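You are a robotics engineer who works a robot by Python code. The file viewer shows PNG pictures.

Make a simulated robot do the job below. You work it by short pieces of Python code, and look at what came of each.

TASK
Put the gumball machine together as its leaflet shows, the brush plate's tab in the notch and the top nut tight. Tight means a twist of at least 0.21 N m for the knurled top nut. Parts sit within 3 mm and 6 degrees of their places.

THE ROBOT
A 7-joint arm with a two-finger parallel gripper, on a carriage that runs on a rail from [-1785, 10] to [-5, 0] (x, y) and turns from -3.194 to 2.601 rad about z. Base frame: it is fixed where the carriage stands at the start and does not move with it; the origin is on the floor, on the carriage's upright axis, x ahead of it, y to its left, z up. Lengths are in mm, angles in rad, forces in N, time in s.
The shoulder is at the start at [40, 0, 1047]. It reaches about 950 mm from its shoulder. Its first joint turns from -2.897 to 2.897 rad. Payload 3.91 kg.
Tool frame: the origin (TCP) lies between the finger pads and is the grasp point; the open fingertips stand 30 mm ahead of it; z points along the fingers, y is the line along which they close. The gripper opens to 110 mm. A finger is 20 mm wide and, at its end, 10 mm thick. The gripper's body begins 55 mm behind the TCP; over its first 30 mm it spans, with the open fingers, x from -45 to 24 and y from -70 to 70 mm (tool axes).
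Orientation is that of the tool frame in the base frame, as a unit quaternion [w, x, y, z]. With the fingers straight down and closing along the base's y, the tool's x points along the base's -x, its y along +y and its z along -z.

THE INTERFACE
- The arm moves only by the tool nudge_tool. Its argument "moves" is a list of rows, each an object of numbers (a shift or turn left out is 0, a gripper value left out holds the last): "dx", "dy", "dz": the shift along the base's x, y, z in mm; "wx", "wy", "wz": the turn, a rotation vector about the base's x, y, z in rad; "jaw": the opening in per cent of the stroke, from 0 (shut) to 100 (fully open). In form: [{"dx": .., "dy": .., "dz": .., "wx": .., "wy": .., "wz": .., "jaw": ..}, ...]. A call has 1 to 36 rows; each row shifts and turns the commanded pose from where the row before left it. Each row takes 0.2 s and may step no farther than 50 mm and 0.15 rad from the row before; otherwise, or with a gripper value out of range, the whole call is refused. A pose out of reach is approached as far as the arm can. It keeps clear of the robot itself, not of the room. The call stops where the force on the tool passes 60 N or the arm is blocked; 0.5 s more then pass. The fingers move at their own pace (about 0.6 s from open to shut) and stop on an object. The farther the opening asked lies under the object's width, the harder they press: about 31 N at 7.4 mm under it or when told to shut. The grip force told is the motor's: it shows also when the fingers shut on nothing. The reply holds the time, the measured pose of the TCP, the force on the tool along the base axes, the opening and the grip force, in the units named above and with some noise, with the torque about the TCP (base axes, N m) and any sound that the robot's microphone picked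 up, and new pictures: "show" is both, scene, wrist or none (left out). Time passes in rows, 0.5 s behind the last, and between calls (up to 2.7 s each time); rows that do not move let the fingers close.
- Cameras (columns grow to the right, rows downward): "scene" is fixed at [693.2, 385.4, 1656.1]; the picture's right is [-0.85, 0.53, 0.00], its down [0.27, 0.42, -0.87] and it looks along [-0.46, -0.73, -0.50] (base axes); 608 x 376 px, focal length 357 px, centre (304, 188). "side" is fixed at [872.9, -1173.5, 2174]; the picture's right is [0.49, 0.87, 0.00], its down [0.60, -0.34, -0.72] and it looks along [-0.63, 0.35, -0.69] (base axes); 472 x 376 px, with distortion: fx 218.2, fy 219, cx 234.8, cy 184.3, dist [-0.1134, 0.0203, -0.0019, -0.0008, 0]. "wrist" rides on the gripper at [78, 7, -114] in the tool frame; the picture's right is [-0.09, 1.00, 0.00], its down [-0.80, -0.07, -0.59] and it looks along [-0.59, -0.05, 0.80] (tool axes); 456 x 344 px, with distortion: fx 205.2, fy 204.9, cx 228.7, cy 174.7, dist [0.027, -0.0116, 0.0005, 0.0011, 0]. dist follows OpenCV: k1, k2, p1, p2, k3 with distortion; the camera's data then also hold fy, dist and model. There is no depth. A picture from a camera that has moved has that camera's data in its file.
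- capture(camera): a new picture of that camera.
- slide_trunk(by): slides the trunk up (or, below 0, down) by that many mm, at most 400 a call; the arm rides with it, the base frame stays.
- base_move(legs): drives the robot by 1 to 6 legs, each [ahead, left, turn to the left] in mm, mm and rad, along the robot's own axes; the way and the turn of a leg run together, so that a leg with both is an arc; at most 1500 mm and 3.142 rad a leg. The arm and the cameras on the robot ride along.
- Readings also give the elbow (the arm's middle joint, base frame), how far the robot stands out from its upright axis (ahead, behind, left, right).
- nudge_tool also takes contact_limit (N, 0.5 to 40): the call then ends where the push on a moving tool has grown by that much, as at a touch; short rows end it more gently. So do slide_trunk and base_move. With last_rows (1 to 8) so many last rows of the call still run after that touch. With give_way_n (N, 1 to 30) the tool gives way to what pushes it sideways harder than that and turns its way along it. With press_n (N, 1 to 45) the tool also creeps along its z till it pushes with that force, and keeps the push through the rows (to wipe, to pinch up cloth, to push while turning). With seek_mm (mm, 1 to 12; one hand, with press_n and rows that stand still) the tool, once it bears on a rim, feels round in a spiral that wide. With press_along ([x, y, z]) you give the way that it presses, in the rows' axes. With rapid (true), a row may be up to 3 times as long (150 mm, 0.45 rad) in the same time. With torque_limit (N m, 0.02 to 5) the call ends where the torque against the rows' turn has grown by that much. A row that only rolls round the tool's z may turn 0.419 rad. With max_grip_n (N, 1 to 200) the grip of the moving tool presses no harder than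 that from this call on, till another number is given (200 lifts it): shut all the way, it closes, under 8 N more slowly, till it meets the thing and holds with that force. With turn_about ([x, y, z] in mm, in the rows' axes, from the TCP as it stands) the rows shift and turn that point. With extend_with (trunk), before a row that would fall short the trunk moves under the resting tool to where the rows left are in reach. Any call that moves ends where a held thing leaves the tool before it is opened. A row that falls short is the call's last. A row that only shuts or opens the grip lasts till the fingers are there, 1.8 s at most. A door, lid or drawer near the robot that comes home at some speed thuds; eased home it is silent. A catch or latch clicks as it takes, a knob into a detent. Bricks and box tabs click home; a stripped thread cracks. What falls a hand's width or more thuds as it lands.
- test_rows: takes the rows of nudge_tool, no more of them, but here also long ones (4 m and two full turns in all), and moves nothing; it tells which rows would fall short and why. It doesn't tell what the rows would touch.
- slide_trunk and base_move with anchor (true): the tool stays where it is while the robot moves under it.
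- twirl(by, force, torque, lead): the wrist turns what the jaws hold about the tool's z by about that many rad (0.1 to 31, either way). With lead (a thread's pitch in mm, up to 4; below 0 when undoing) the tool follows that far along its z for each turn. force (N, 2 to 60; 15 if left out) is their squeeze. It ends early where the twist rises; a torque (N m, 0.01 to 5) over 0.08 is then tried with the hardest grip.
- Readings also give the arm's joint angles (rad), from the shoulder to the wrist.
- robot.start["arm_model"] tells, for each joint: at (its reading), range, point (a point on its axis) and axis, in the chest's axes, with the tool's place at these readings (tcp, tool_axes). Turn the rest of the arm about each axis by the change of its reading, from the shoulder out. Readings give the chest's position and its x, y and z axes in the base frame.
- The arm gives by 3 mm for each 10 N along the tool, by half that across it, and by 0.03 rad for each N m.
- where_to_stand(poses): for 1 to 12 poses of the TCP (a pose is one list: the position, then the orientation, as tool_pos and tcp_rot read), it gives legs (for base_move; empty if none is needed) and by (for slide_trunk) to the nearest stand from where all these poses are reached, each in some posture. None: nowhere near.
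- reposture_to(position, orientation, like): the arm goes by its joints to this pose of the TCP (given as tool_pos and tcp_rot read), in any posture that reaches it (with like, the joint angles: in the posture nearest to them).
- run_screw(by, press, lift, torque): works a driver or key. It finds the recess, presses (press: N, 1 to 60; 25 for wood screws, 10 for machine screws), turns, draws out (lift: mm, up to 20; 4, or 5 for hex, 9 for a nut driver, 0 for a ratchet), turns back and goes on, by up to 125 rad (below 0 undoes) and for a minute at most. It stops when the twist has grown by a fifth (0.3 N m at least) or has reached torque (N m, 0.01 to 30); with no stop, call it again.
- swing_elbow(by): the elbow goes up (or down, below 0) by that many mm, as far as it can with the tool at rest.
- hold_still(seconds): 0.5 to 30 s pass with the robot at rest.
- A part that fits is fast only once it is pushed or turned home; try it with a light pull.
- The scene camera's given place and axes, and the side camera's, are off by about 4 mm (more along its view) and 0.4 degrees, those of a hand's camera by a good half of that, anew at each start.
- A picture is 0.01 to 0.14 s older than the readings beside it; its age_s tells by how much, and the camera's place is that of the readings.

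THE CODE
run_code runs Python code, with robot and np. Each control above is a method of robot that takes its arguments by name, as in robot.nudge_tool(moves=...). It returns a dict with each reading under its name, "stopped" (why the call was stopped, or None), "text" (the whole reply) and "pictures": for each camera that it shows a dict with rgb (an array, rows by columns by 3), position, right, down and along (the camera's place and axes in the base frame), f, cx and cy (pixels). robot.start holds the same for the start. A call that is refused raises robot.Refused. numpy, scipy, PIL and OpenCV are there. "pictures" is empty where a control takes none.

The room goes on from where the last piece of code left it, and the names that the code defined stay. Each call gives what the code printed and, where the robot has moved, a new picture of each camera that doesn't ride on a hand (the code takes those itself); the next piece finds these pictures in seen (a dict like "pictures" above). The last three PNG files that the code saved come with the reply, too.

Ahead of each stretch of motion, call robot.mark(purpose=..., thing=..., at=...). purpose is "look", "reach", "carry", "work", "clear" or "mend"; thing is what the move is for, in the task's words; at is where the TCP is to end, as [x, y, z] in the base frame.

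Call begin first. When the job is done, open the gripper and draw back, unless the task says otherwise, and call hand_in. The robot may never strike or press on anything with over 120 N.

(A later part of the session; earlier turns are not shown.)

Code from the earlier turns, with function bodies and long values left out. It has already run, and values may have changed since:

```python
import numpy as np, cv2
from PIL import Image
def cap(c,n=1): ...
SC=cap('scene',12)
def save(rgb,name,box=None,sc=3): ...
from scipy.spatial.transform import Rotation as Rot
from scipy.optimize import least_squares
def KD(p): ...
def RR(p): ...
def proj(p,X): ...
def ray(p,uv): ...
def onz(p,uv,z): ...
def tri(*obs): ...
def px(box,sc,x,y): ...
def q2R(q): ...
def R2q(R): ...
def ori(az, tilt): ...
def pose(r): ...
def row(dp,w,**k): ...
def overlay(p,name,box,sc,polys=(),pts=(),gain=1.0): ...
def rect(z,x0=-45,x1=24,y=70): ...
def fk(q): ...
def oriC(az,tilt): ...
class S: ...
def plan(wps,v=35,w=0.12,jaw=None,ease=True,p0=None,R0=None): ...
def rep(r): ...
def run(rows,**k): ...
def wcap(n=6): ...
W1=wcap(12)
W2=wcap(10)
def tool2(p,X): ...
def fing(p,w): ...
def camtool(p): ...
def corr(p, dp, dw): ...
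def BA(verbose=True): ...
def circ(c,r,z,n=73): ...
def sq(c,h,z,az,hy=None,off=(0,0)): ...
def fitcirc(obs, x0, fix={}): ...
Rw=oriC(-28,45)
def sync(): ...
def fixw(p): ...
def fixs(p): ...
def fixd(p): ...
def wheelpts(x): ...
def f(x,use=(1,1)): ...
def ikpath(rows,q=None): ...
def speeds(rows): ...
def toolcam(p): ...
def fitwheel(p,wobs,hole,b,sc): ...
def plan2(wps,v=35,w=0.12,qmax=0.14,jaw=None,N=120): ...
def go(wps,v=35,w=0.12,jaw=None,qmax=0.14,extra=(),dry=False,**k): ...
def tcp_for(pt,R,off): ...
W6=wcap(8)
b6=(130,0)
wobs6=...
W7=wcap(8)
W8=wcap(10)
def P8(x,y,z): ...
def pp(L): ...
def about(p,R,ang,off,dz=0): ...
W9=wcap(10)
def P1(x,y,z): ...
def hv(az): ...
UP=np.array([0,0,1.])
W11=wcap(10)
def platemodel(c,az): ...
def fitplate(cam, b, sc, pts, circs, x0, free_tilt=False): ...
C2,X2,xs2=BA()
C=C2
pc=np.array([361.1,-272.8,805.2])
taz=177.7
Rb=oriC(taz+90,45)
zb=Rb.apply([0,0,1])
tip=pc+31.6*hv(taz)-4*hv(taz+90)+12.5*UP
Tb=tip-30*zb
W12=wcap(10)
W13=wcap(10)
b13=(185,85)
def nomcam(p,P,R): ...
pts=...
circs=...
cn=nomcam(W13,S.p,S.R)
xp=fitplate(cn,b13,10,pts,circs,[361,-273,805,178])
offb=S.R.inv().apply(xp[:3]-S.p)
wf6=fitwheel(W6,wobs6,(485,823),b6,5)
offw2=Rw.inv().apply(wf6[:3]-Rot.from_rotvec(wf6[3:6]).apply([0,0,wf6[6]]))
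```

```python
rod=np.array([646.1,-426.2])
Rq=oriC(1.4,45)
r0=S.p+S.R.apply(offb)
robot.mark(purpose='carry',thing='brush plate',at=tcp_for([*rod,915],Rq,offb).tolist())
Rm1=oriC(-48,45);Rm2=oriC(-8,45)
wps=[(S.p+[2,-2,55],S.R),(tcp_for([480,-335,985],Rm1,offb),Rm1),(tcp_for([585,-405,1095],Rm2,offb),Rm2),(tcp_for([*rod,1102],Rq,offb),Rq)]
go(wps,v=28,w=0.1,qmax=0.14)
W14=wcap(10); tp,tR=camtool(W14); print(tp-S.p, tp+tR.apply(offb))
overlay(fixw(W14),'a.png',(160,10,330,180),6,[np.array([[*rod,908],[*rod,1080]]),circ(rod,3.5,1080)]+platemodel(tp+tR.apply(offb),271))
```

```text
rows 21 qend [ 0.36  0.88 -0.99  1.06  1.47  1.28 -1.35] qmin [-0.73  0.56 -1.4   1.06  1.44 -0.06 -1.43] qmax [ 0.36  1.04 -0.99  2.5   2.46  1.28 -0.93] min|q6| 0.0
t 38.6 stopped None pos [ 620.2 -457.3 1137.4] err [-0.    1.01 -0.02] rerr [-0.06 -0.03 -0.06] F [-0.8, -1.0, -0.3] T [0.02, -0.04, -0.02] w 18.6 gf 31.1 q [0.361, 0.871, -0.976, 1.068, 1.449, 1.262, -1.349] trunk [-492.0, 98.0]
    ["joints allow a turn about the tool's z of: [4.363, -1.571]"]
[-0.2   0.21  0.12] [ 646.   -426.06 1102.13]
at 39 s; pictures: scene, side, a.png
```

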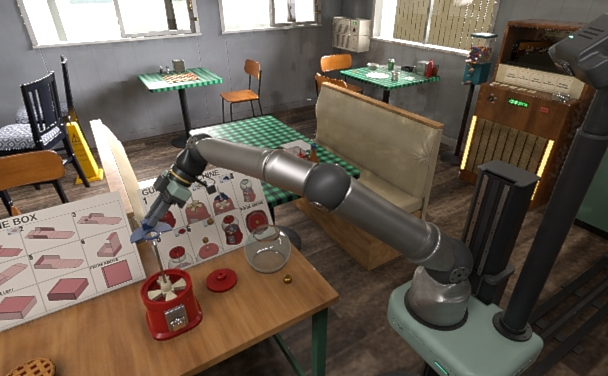

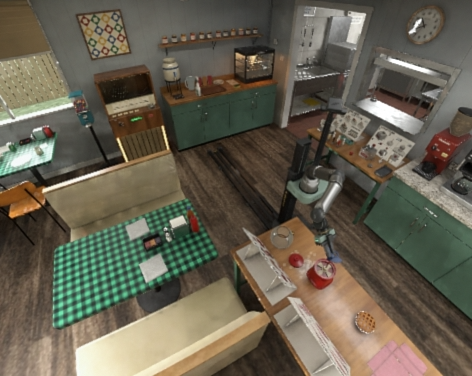

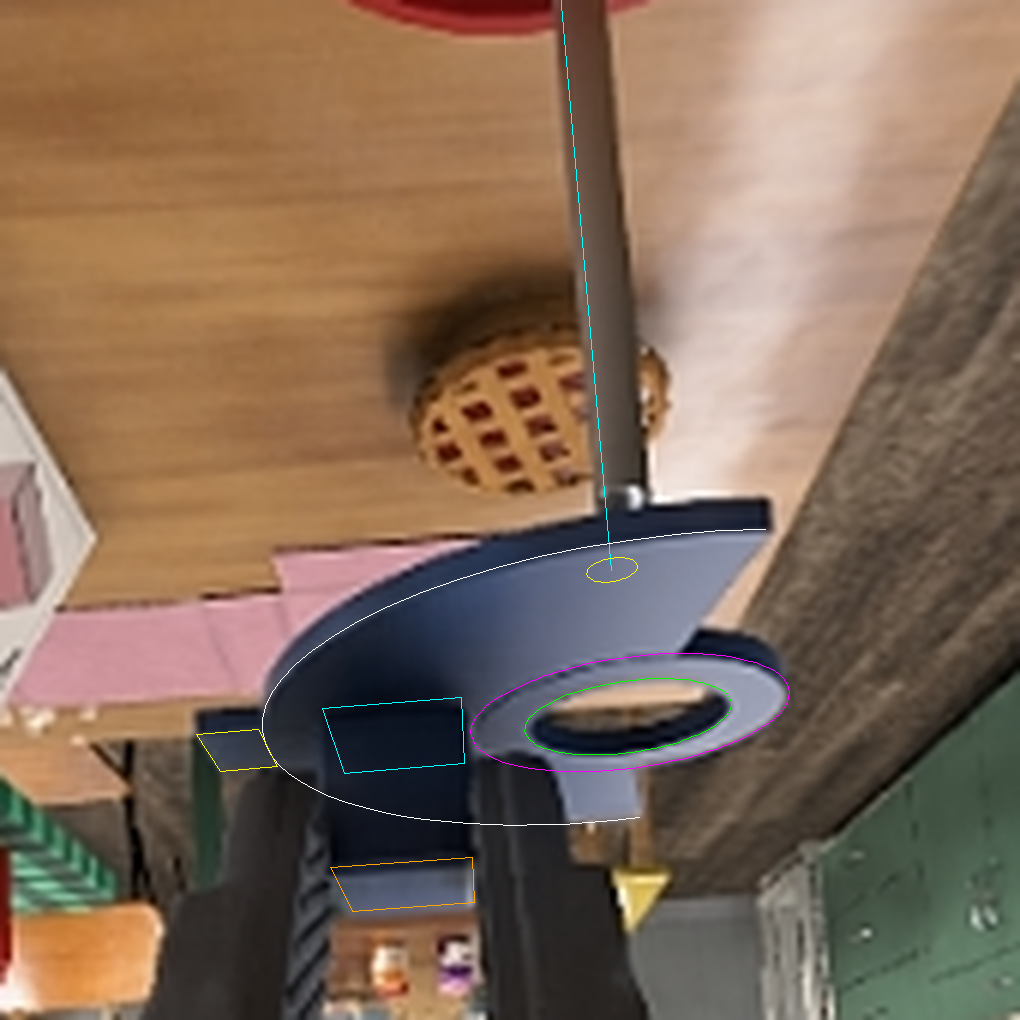

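```python
go([(S.p+[0,1.5,-35],S.R),(S.p+[0,1.5,-140],S.R)],v=18)
W15=wcap(10); tp,tR=camtool(W15); print(tp-S.p, tp+tR.apply(offb))
overlay(fixw(W15),'a.png',(160,0,340,170),6,[circ(rod,12,936.4),circ(rod,12,911.3),circ(rod,52.3,917.7),sq(rod,5,909.5,271,9.7,(56.5,0))],gain=1.3)
```

```text
rows 9 qend [ 0.34  0.98 -0.88  1.28  1.6   1.11 -1.62] qmin [ 0.34  0.87 -0.98  1.07  1.45  1.11 -1.62] qmax [ 0.36  0.98 -0.88  1.28  1.6   1.26 -1.35] min|q6| 1.11
t 40.8 stopped None pos [ 621.4 -457.8  995.8] err [ 1.2  -0.99 -1.62] rerr [-0.16 -0.03 -0.1 ] F [-0.8, 0.1, -0.6] T [0.0, 0.05, 0.01] w 18.6 gf 31.0 q [0.34, 0.988, -0.892, 1.269, 1.609, 1.119, -1.618] trunk [-492.0, 98.0]
    ["joints allow a turn about the tool's z of: [4.538, -1.396]"]
[ 2.    0.15 -1.51] [ 648.17 -424.67  960.44]
at 41 s; pictures: scene, side, a.png
```

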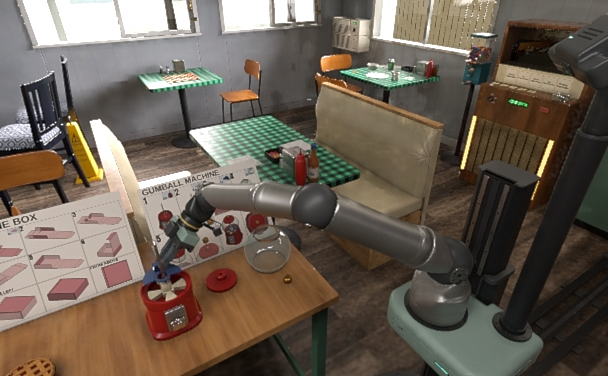

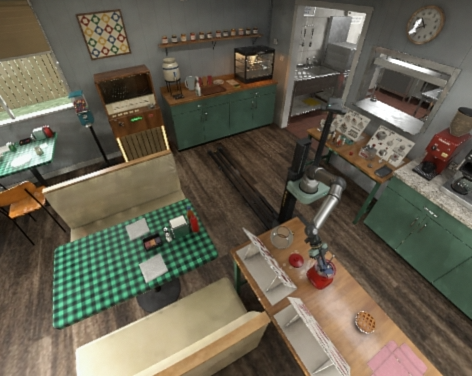

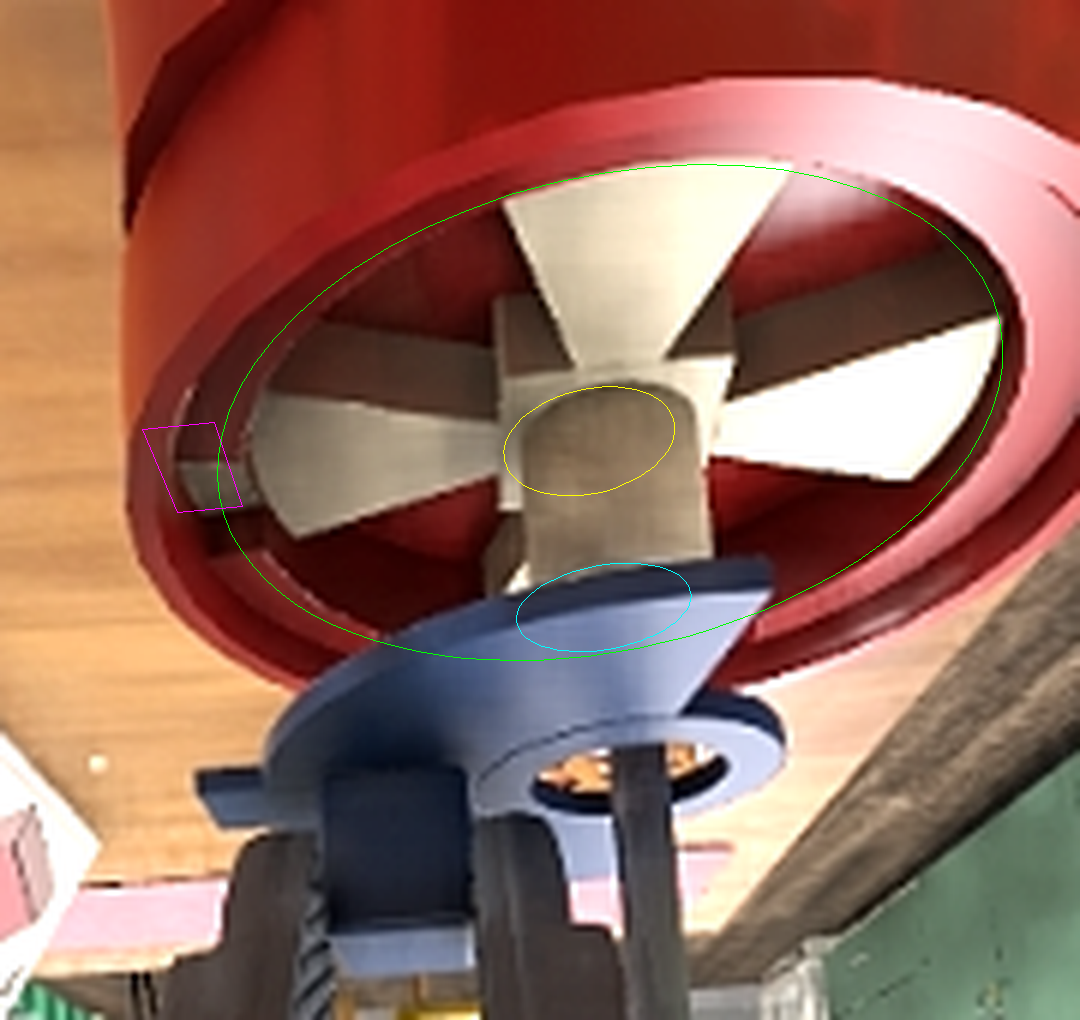

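```python
b15=(160,0);cn=nomcam(W15,S.p,S.R)
w15={0:(503,200),1:(794,163),2:(1001,316),3:(912,482),6:(297,539),7:(268,392)}
def f(x):
    P=wheelpts(x); return np.concatenate([proj(cn,P[i])[0]-px(b15,6,*u) for i,u in w15.items()])
s=least_squares(f,[646,-424,1.5,911]);print(s.x,np.round(s.fun,1)); wv=s.x
print('ring',S.p+S.R.apply(offb))
ledge=[px(b15,6,*u) for u in [(262,548),(320,605),(380,636),(252,420),(330,312),(1025,340),(1000,420),(900,540),(770,612),(960,220)]]
print(fitcirc([(cn,ledge)],[wv[0],wv[1],917,52.3],{3:52.3}))
for z in (wv[3]+6,wv[3]+7): print([onz(cn,px(b15,6,*u),z)-[wv[0],wv[1],0] for u in [(183,463),(243,458),(208,560),(262,550)]])
save(W15['rgb'],'a.png',(175,55,225,110),18)
```

```text
[ 650.88 -421.8     2.08  908.85] [-1.6 -1.6  2.2 -1.9 -2.   1.5 -1.1 -0.1  2.1  0.8  0.5  2.3]
ring [ 646.1 -424.7  962. ]
(array([ 645.01, -423.06,  918.41,   52.3 ]), np.float64(0.4101316252978387))
[array([-13.16, -61.05, 914.85]), array([-13.21, -52.71, 914.85]), array([ 11.19, -62.55, 914.85]), array([  9.58, -53.72, 914.85])]
[array([-14.6 , -60.77, 915.85]), array([-14.64, -52.5 , 915.85]), array([  9.52, -62.25, 915.85]), array([  7.93, -53.5 , 915.85])]
at 41 s; pictures: a.png
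```

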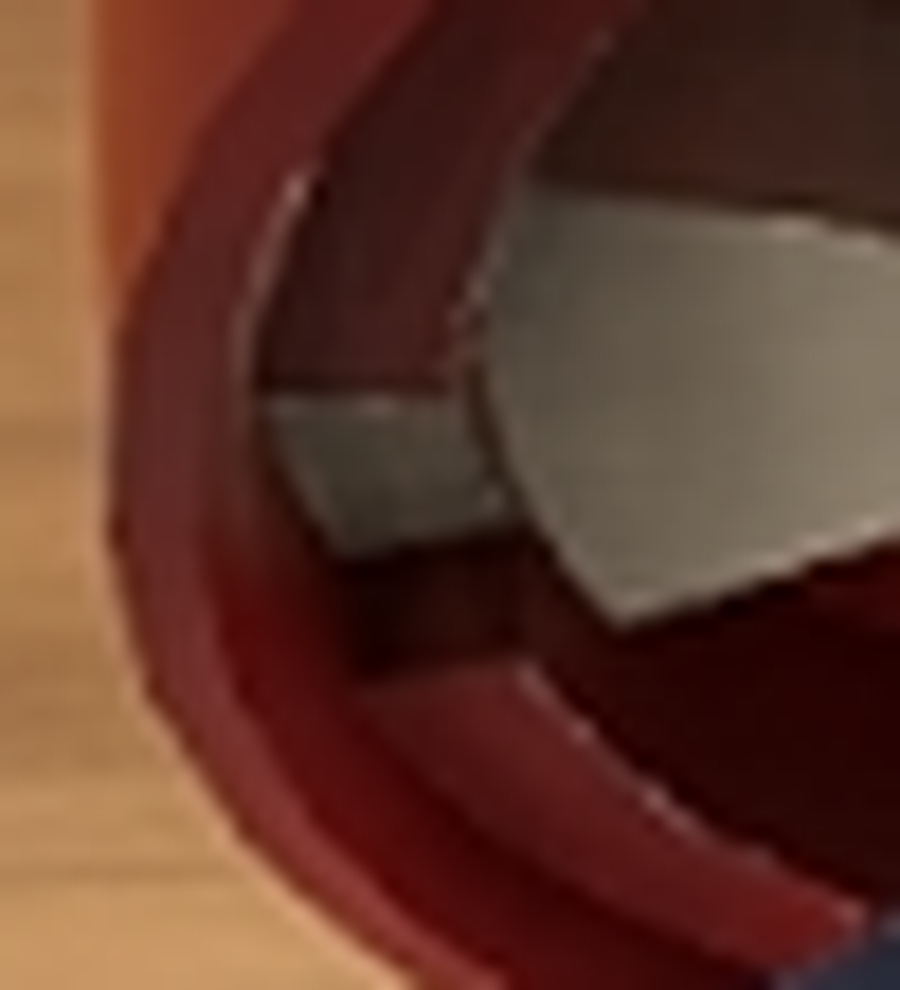

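```python
w15={2:(1001,316),3:(912,482),6:(297,539)}
bz=(175,55)
ledge=[px(b15,6,*u) for u in [(380,636),(330,312),(1025,340),(1000,420),(900,540),(770,612),(960,220),(503,200),(794,163),(650,160)]]+[px(bz,18,*u) for u in[(530,670),(660,800),(860,912),(460,330),(530,150)]]
def f(x):
    P=wheelpts(x); c=proj(cn,circ(x[:2],x[5],x[4],1441))
    core=sq(x[:2],x[6],x[3],x[2])
    return np.concatenate([proj(cn,P[i])[0]-px(b15,6,*u) for i,u in w15.items()]+[[np.min(np.linalg.norm(c-u,axis=1)) for u in ledge]]+[proj(cn,core[i])[0]-px(b15,6,*u) for i,u in {1:(738,352),2:(498,375),3:(498,510)}.items()]+[[(x[5]-52.3)/0.5]])
s=least_squares(f,[645,-423,1.5,912,918,52.3,15],diff_step=1e-5);print(s.x,np.round(s.fun,1)); wv=s.x
print([onz(cn,px(bz,18,*u),wv[4])-[wv[0],wv[1],0] for u in [(262,392),(450,395),(350,690),(528,668)]])
overlay(cn,'a.png',(160,0,340,170),6,[circ(wv,12,wv[3]+25),circ(wv,12,wv[3]),circ(wv,wv[5],wv[4]),sq(wv,4.2,wv[4],271,7.7,(54.1,0)),circ(wv,4,962)],gain=1.3)
```

```text
[ 644.66 -423.26    1.38  911.93  918.37   52.32   15.42] [ 0.1 -0.1 -0.3 -0.6 -0.3 -0.1  0.4  1.1  0.2  0.7  0.3  0.4  0.3  0.3  0.2  0.8  0.2  0.2  0.3  0.1  0.1  0.3 -0.1  0.4  0.3  0.1  0.6  0. ]
[array([-12.58, -59.22, 918.37]), array([-11.33, -51.04, 918.37]), array([ 11.52, -60.23, 918.37]), array([ 10.79, -51.01, 918.37])]
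at 41 s; pictures: a.png
```

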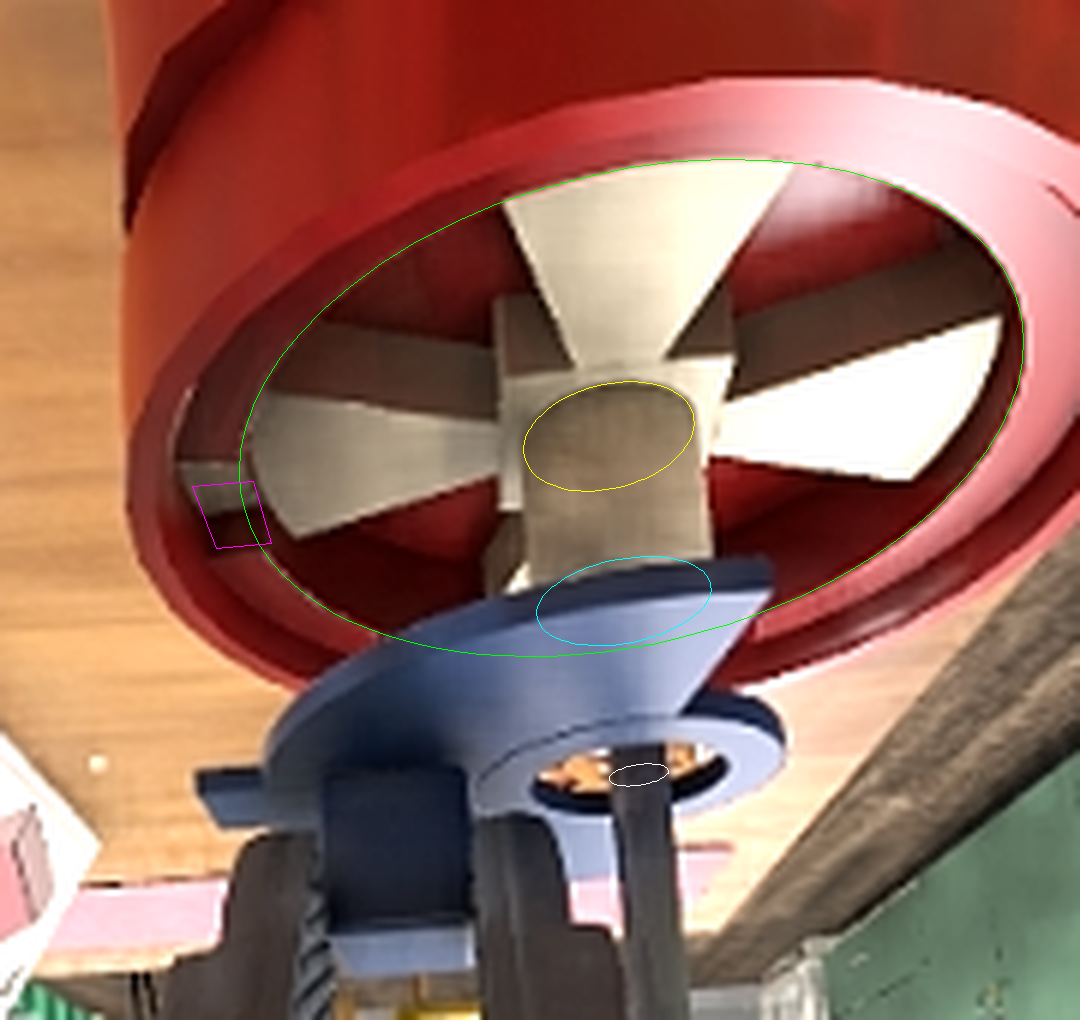

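```python
a=about(S.p+[-1.4,0.6,0],S.R,-0.4,offb,-14); b=(a[0]+[0,0,-35],a[1])
go([a,b],v=4.5,contact_limit=4)
W16=wcap(10); tp,tR=camtool(W16); print(tp-S.p, tp+tR.apply(offb))
save(np.clip((W16['rgb']/255.)**0.75*255,0,255).astype(np.uint8),'a.png',(140,60,380,200),5)
SC5=cap('scene',8); save(SC5['rgb'],'b.png',(130,245,210,320),12)
```

```text
rows 12 qend [ 0.35  1.04 -0.85  1.31  1.68  1.08 -1.7 ] qmin [ 0.34  0.99 -0.89  1.27  1.61  1.08 -1.7 ] qmax [ 0.35  1.04 -0.85  1.31  1.68  1.12 -1.62] min|q6| 1.08
t 43.9 stopped stopped in row 12: the force on the tool changed by as much as was asked; the commanded pose now lies on the row's line, as far along as the tool got pos [ 619.5 -456.4  951.1] err [0. 0. 0.] rerr [0. 0. 0.] F [0.9, 0.6, 0.9] T [0.03, -0.07, -0.01] w 18.6 gf 31.3 q [0.356, 1.026, -0.838, 1.307, 1.658, 1.077, -1.703] trunk [-492.0, 98.0]
    ["joints allow a turn about the tool's z of: [4.712, -1.222]", "stopped in row 12: the force on the tool changed by as much as was asked; the commanded pose now lies on the row's line, as far along as the tool got"]
[-0.31 -0.18  1.08] [ 645.29 -424.56  916.83]
at 44 s; pictures: scene, side, a.png, b.png
```

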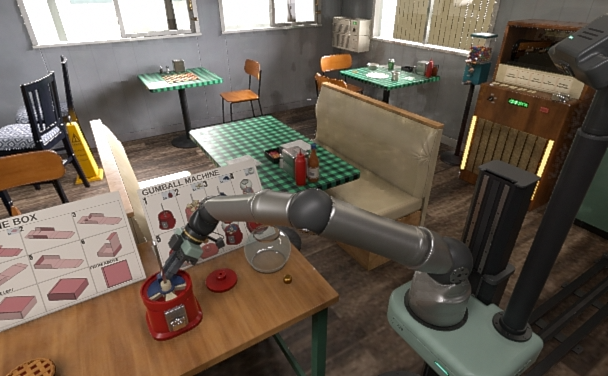

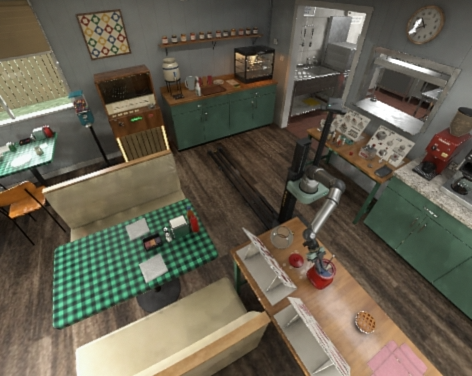

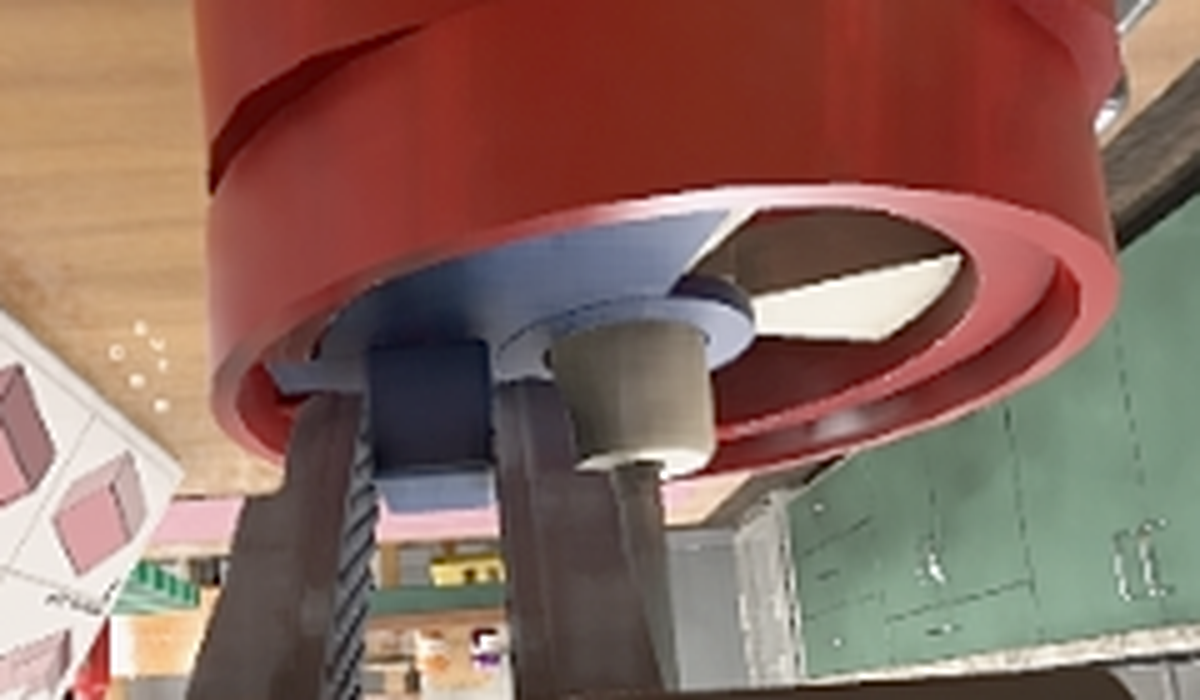

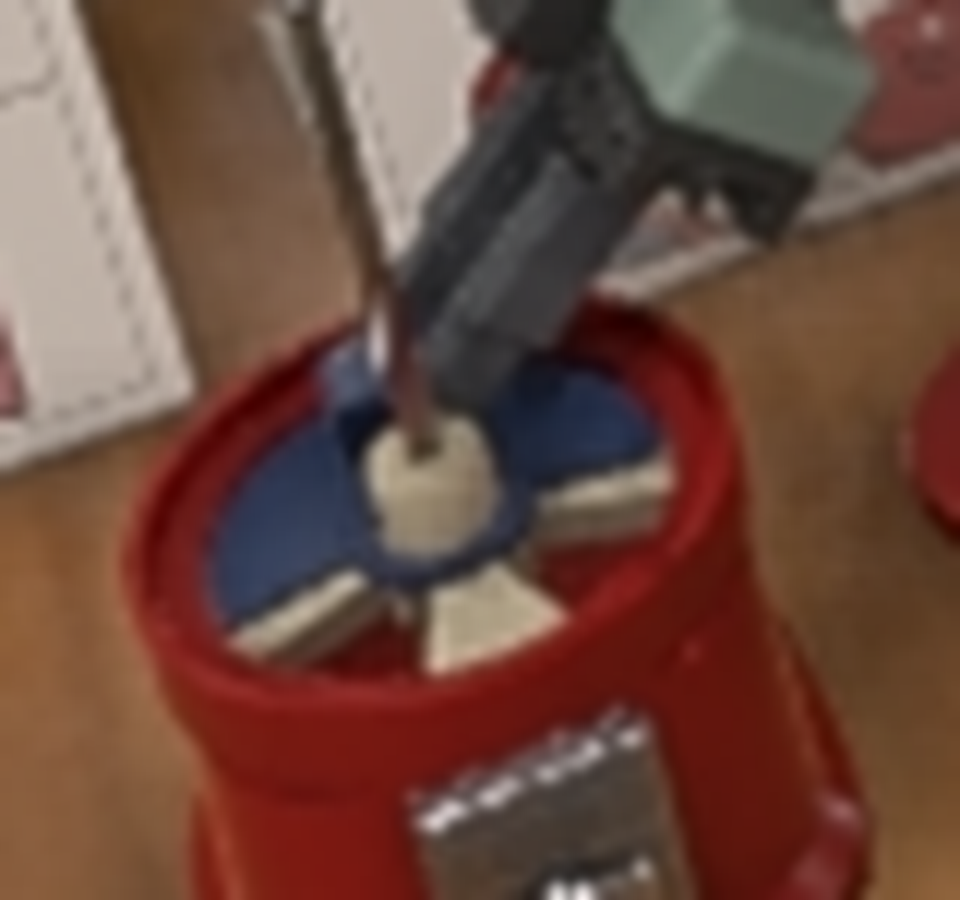

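```python
save(W1['rgb'],'a.png',(115,58,228,172),10)
save(SC['rgb'],'b.png',(240,220,296,276),18)
save(W2['rgb'],'c.png',(0,0,100,115),9)
```

```text
at 44 s; pictures: a.png, b.png, c.png
```

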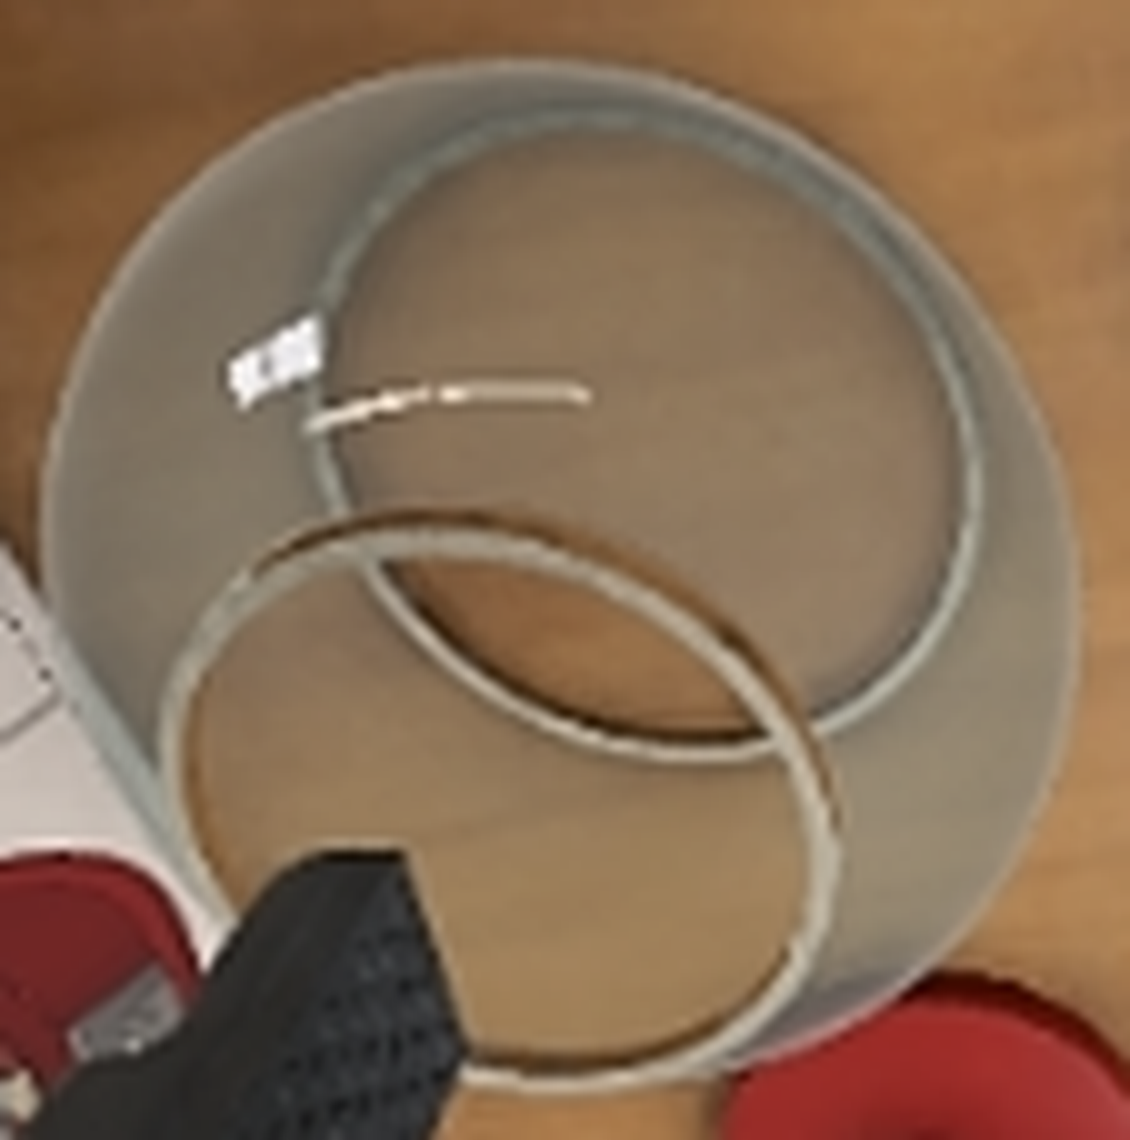

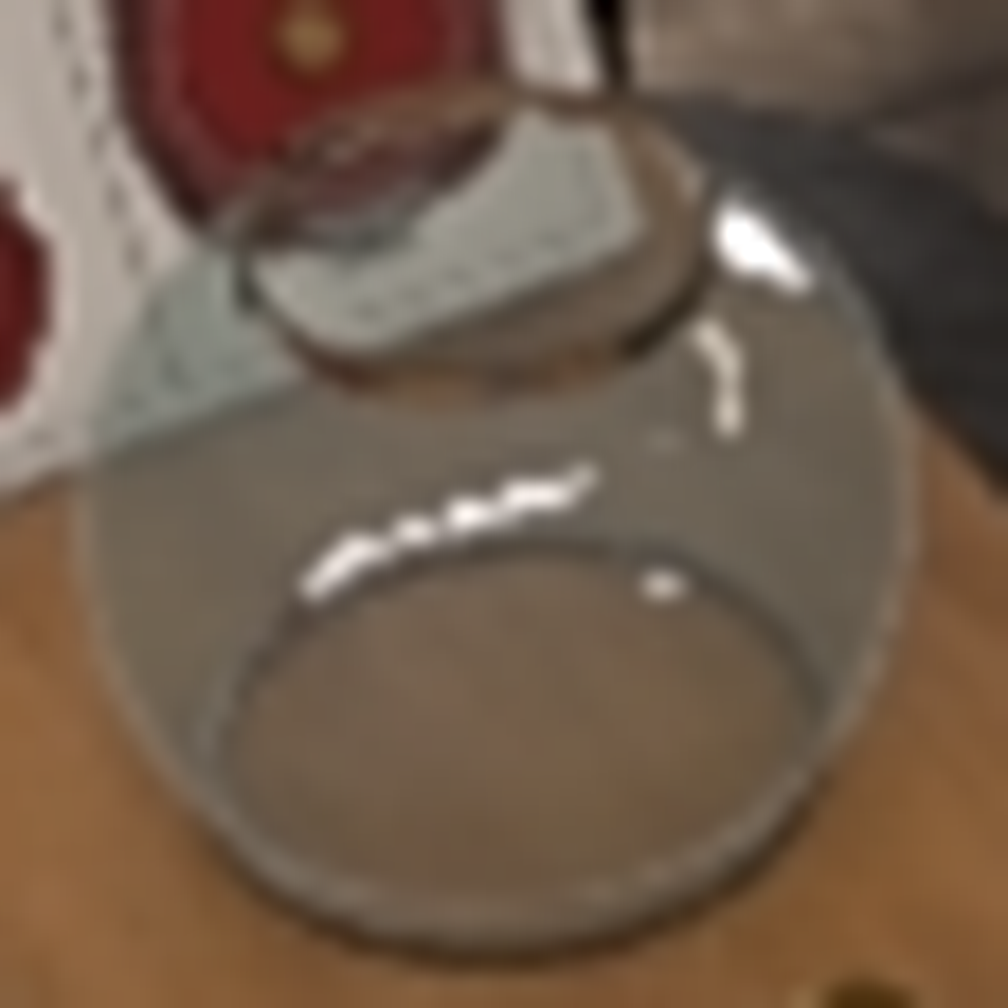

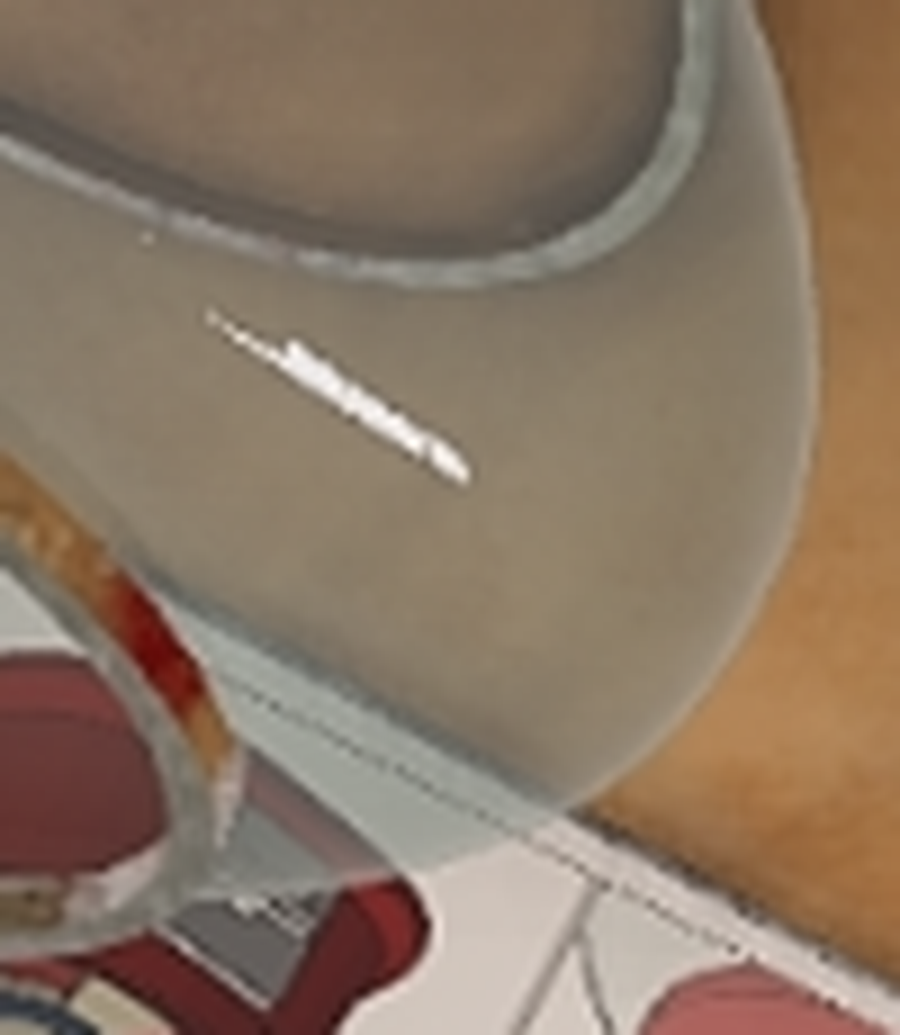

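```python
c1=C['W1'];cs=C['SC'];c2=C['W2']
g1=(115,58);g2=(240,220);g3=(0,0)
L=lambda b,sc,us:[px(b,sc,*u) for u in us]
top_o=[(c1,L(g1,10,[(158,750),(190,640),(280,560),(430,527),(600,565),(740,655),(820,780),(838,870),(800,990),(700,1072),(560,1093),(200,890)])),(c2,L(g3,9,[(0,535),(110,640),(190,750),(215,850),(150,930),(30,960)]))]
top_i=[(c1,L(g1,10,[(184,750),(230,625),(330,570),(440,559),(600,597),(720,680),(795,785),(810,880),(770,1000),(690,1050),(560,1072)])),(c2,L(g3,9,[(0,570),(90,670),(155,770),(168,830),(110,872),(20,880)]))]
for o in (top_o,top_i): print(fitcirc(o,[305,-485,928,44]))
bot=[(c1,L(g1,10,[(325,300),(420,170),(600,118),(780,165),(920,310),(975,480),(920,650),(720,755),(520,705),(380,585),(320,440)])),(c2,L(g3,9,[(0,142),(200,225),(430,275),(600,235),(690,130),(700,20)]))]
print(fitcirc(bot,[305,-485,805,58]))
sil=[(c1,L(g1,10,[(40,530),(80,340),(250,140),(530,57),(800,130),(1000,350),(1080,620),(1020,860),(900,995)])),(cs,L(g2,18,[(75,500),(110,340),(920,490),(870,310),(880,680),(120,700)])),(c2,L(g3,9,[(760,20),(805,200),(820,380),(790,550),(690,715),(580,800)]))]
def f(x):
    r=[]
    for p,us in sil:
        for u in us:
            d=ray(p,u);v=x[:3]-p['position'];r.append(np.linalg.norm(np.cross(d,v))-x[3])
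    return np.array(r)
s=least_squares(f,[305,-485,860,78]);print(s.x,np.round(s.fun,1))
gc=s.x
pl=[circ(gc,44,930),circ(gc,44,924),circ(gc,60,802),circ(gc,60,808)]
overlay(c2,'a.png',(0,0,100,115),9,pl);overlay(cs,'b.png',(240,220,296,276),18,pl);overlay(c1,'c.png',(115,58,228,172),9,pl)
```

```text
(array([ 303.48, -485.52,  929.68,   45.11]), np.float64(0.2281452488911046))
(array([ 303.26, -485.95,  927.55,   40.96]), np.float64(1.3250526607957767))
(array([ 303.79, -486.36,  805.9 ,   58.75]), np.float64(0.22767310228112586))
[ 303.64 -486.47  862.12   78.87] [-0.5 -0.4 -0.6 -0.2  0.5 -1.2  0.1  0.5 -0.2  0.7  1.2  1.   0.3  0.5 -0.  -0.  -0.2  0.1  0.1 -0.4 -1.3]
at 44 s; pictures: a.png, b.png, c.png
```

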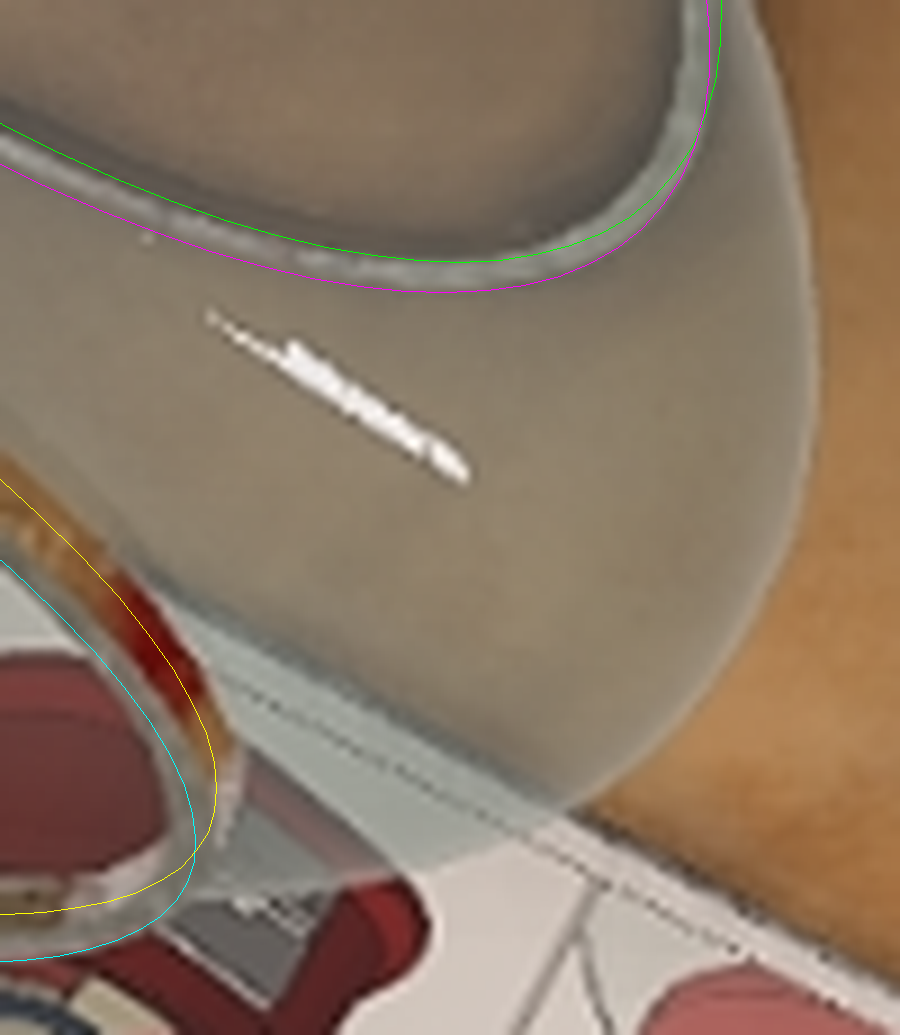

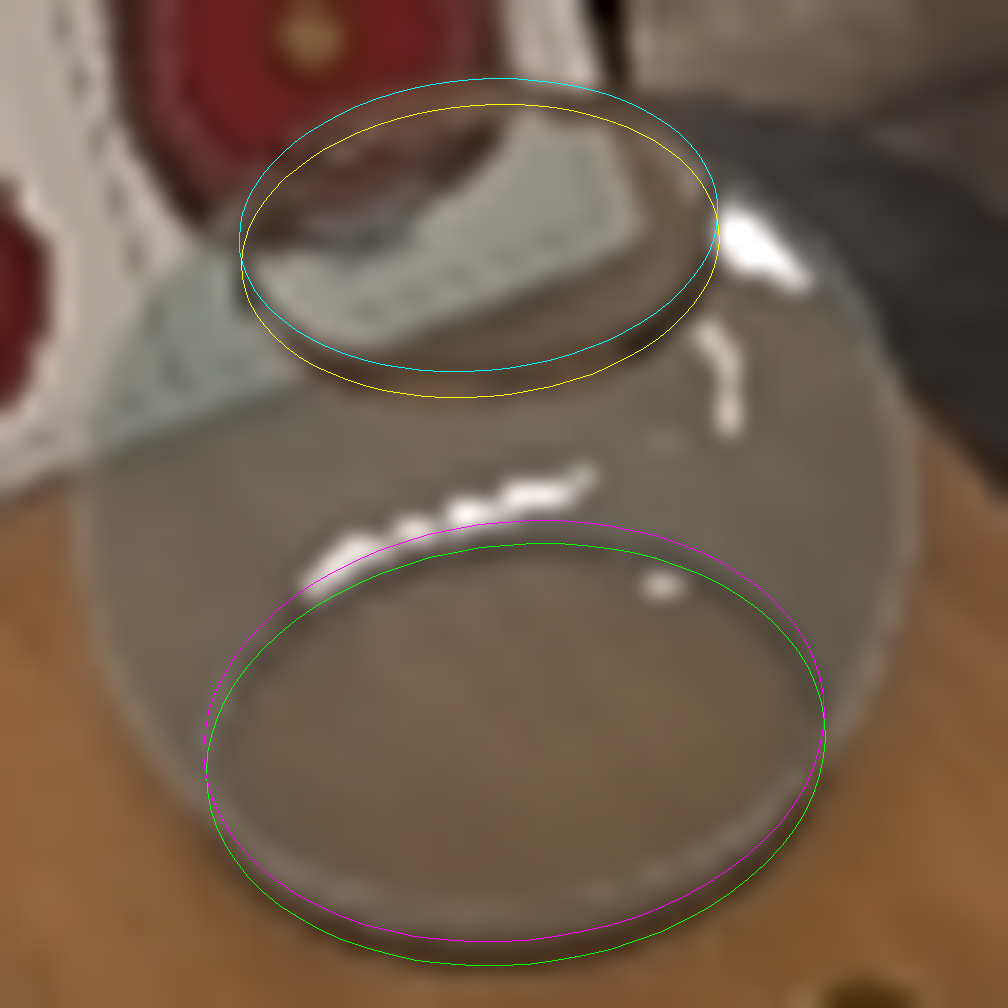

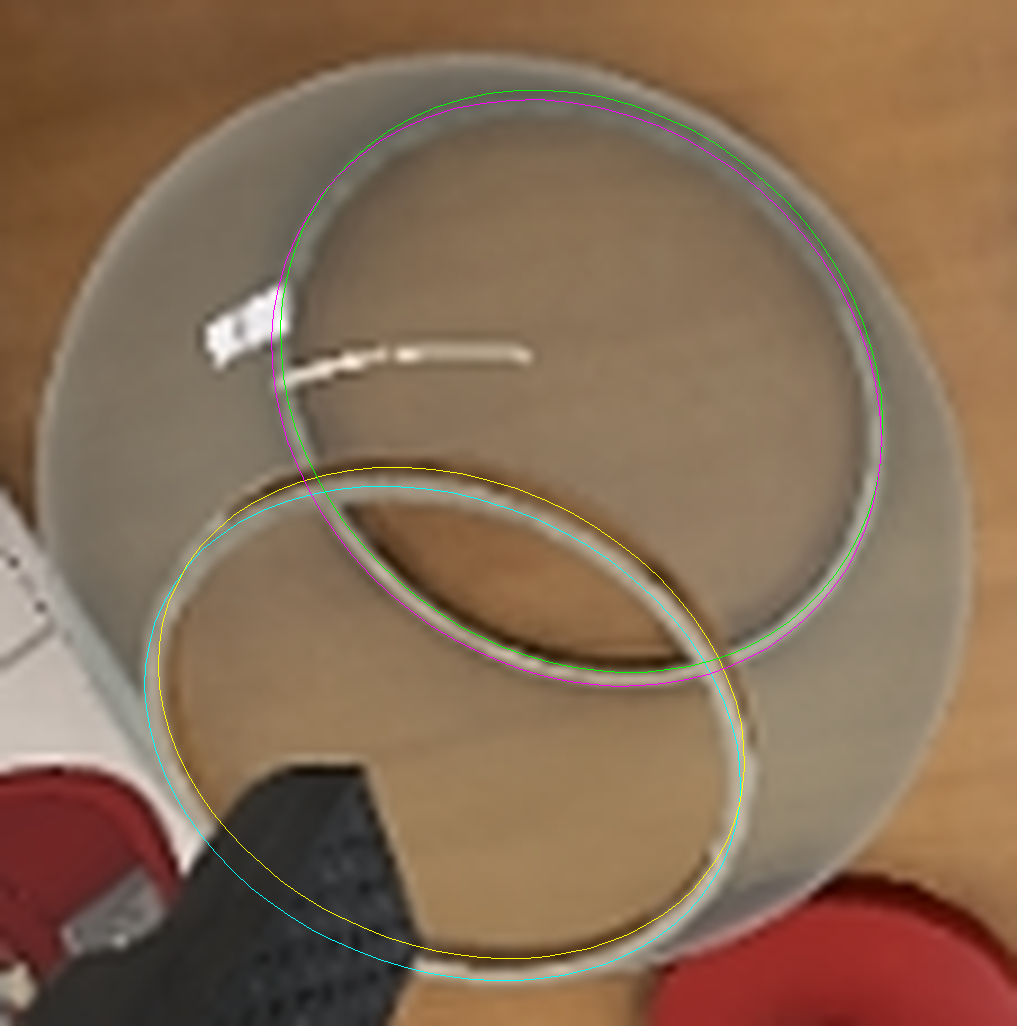

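```python
print('leaflet bottom',onz(C['W1'],(250/3,198/3),803),onz(C['W2'],(497/3,440/3),803))
print('top right',tri((C['SC'],px((135,155),8,955,70)),(C['SD'],px((220,200),6,138,165))))
print('top left',tri((C['SC'],px((135,155),8,18,278)),(C['SD'],px((220,200),6,458,525))))
gc=np.array([303.6,-486.1]); Rg=oriC(-48,25); zg=Rg.apply([0,0,1]); hg=hv(-48)
corner=np.array([*gc,924.7])-1.5*hg
Tgl=corner-Rg.apply([9.5,0,30]);print(Tgl)
zt=S.R.apply([0,0,1])
wps=[(S.p-50*zt,S.R),(np.array([430,-462,1010.]),oriC(-28,33)),(Tgl+[0,0,32],Rg)]
rows,Q=plan2(wps,35,0.12,0.14);print(len(rows));print(Q[::15])
print(robot.test_rows(moves=rows)['text'])
```

```text
leaflet bottom [ 209.63 -613.66  803.  ] [ 629.53 -602.33  803.  ]
top right (array([ 212.95, -751.77, 1049.18]), [array([ 0.4, -0.4]), array([0.1, 0.3])])
top left (array([ 652.85, -715.06, 1080.48]), [array([-6.1,  2.6]), array([-2.3, -3.4])])
[ 299.87 -481.96  955.9 ]
11
[[ 0.36  1.03 -0.84  1.31  1.66  1.08 -1.7 ]
 [ 0.35  0.94 -0.87  1.39  1.62  1.12 -1.72]
 [ 0.3   0.88 -0.93  1.51  1.58  1.08 -1.67]
 [ 0.24  0.82 -1.01  1.62  1.53  1.02 -1.59]
 [ 0.18  0.78 -1.09  1.72  1.47  0.97 -1.5 ]
 [ 0.14  0.75 -1.17  1.81  1.41  0.93 -1.41]
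 [ 0.13  0.74 -1.22  1.87  1.36  0.92 -1.35]
 [ 0.15  0.75 -1.26  1.91  1.33  0.92 -1.29]
 [ 0.19  0.78 -1.29  1.94  1.31  0.92 -1.25]]
every row is in reach
at 44 s; pictures: scene, side
```

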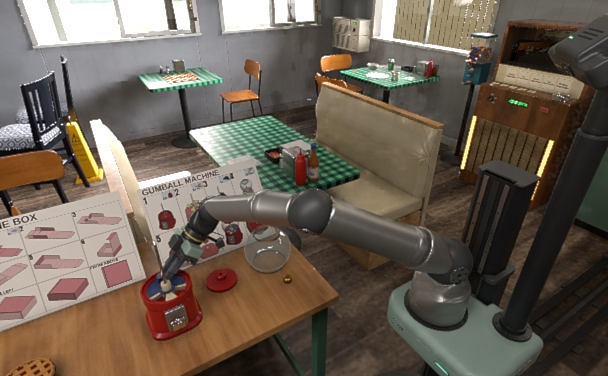

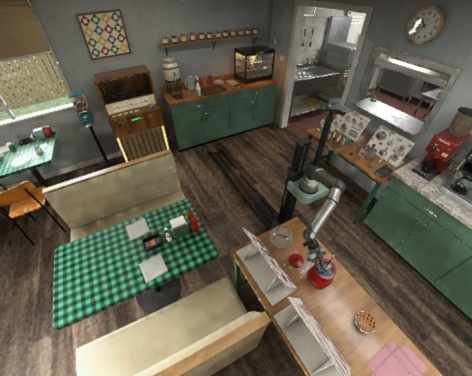

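```python
robot.mark(purpose='clear',thing='brush plate',at=(S.p-50*zt).tolist())
rows=[row([0,-0.7,0],[0,0,0],jaw=20.5),dict(dz=0),row(-4*zt,[0,0,0]),row(-8*zt,[0,0,0]),row(-12*zt,[0,0,0]),row(-16*zt,[0,0,0]),row(-10*zt,[0,0,0])]
run(rows)
W17=wcap(8); print(camtool(W17)[0]-S.p)
save(np.clip((W17['rgb']/255.)**0.75*255,0,255).astype(np.uint8),'a.png',(160,40,340,170),6)
SC6=cap('scene',8); save(SC6['rgb'],'b.png',(130,255,205,315),13)
```

```text
t 45.8 stopped None pos [ 585.1 -458.   984.8] err [ 0.96 -0.02 -1.64] rerr [ 0.04  0.   -0.11] F [-0.3, 0.0, 0.4] T [-0.01, 0.02, -0.03] w 23.0 gf 0.2 q [0.354, 0.935, -0.864, 1.396, 1.609, 1.115, -1.731] trunk [-492.0, 98.0]
    ["joints allow a turn about the tool's z of: [4.712, -1.222]"]
[ 1.79  0.14 -1.53]
at 46 s; pictures: scene, side, a.png, b.png
```

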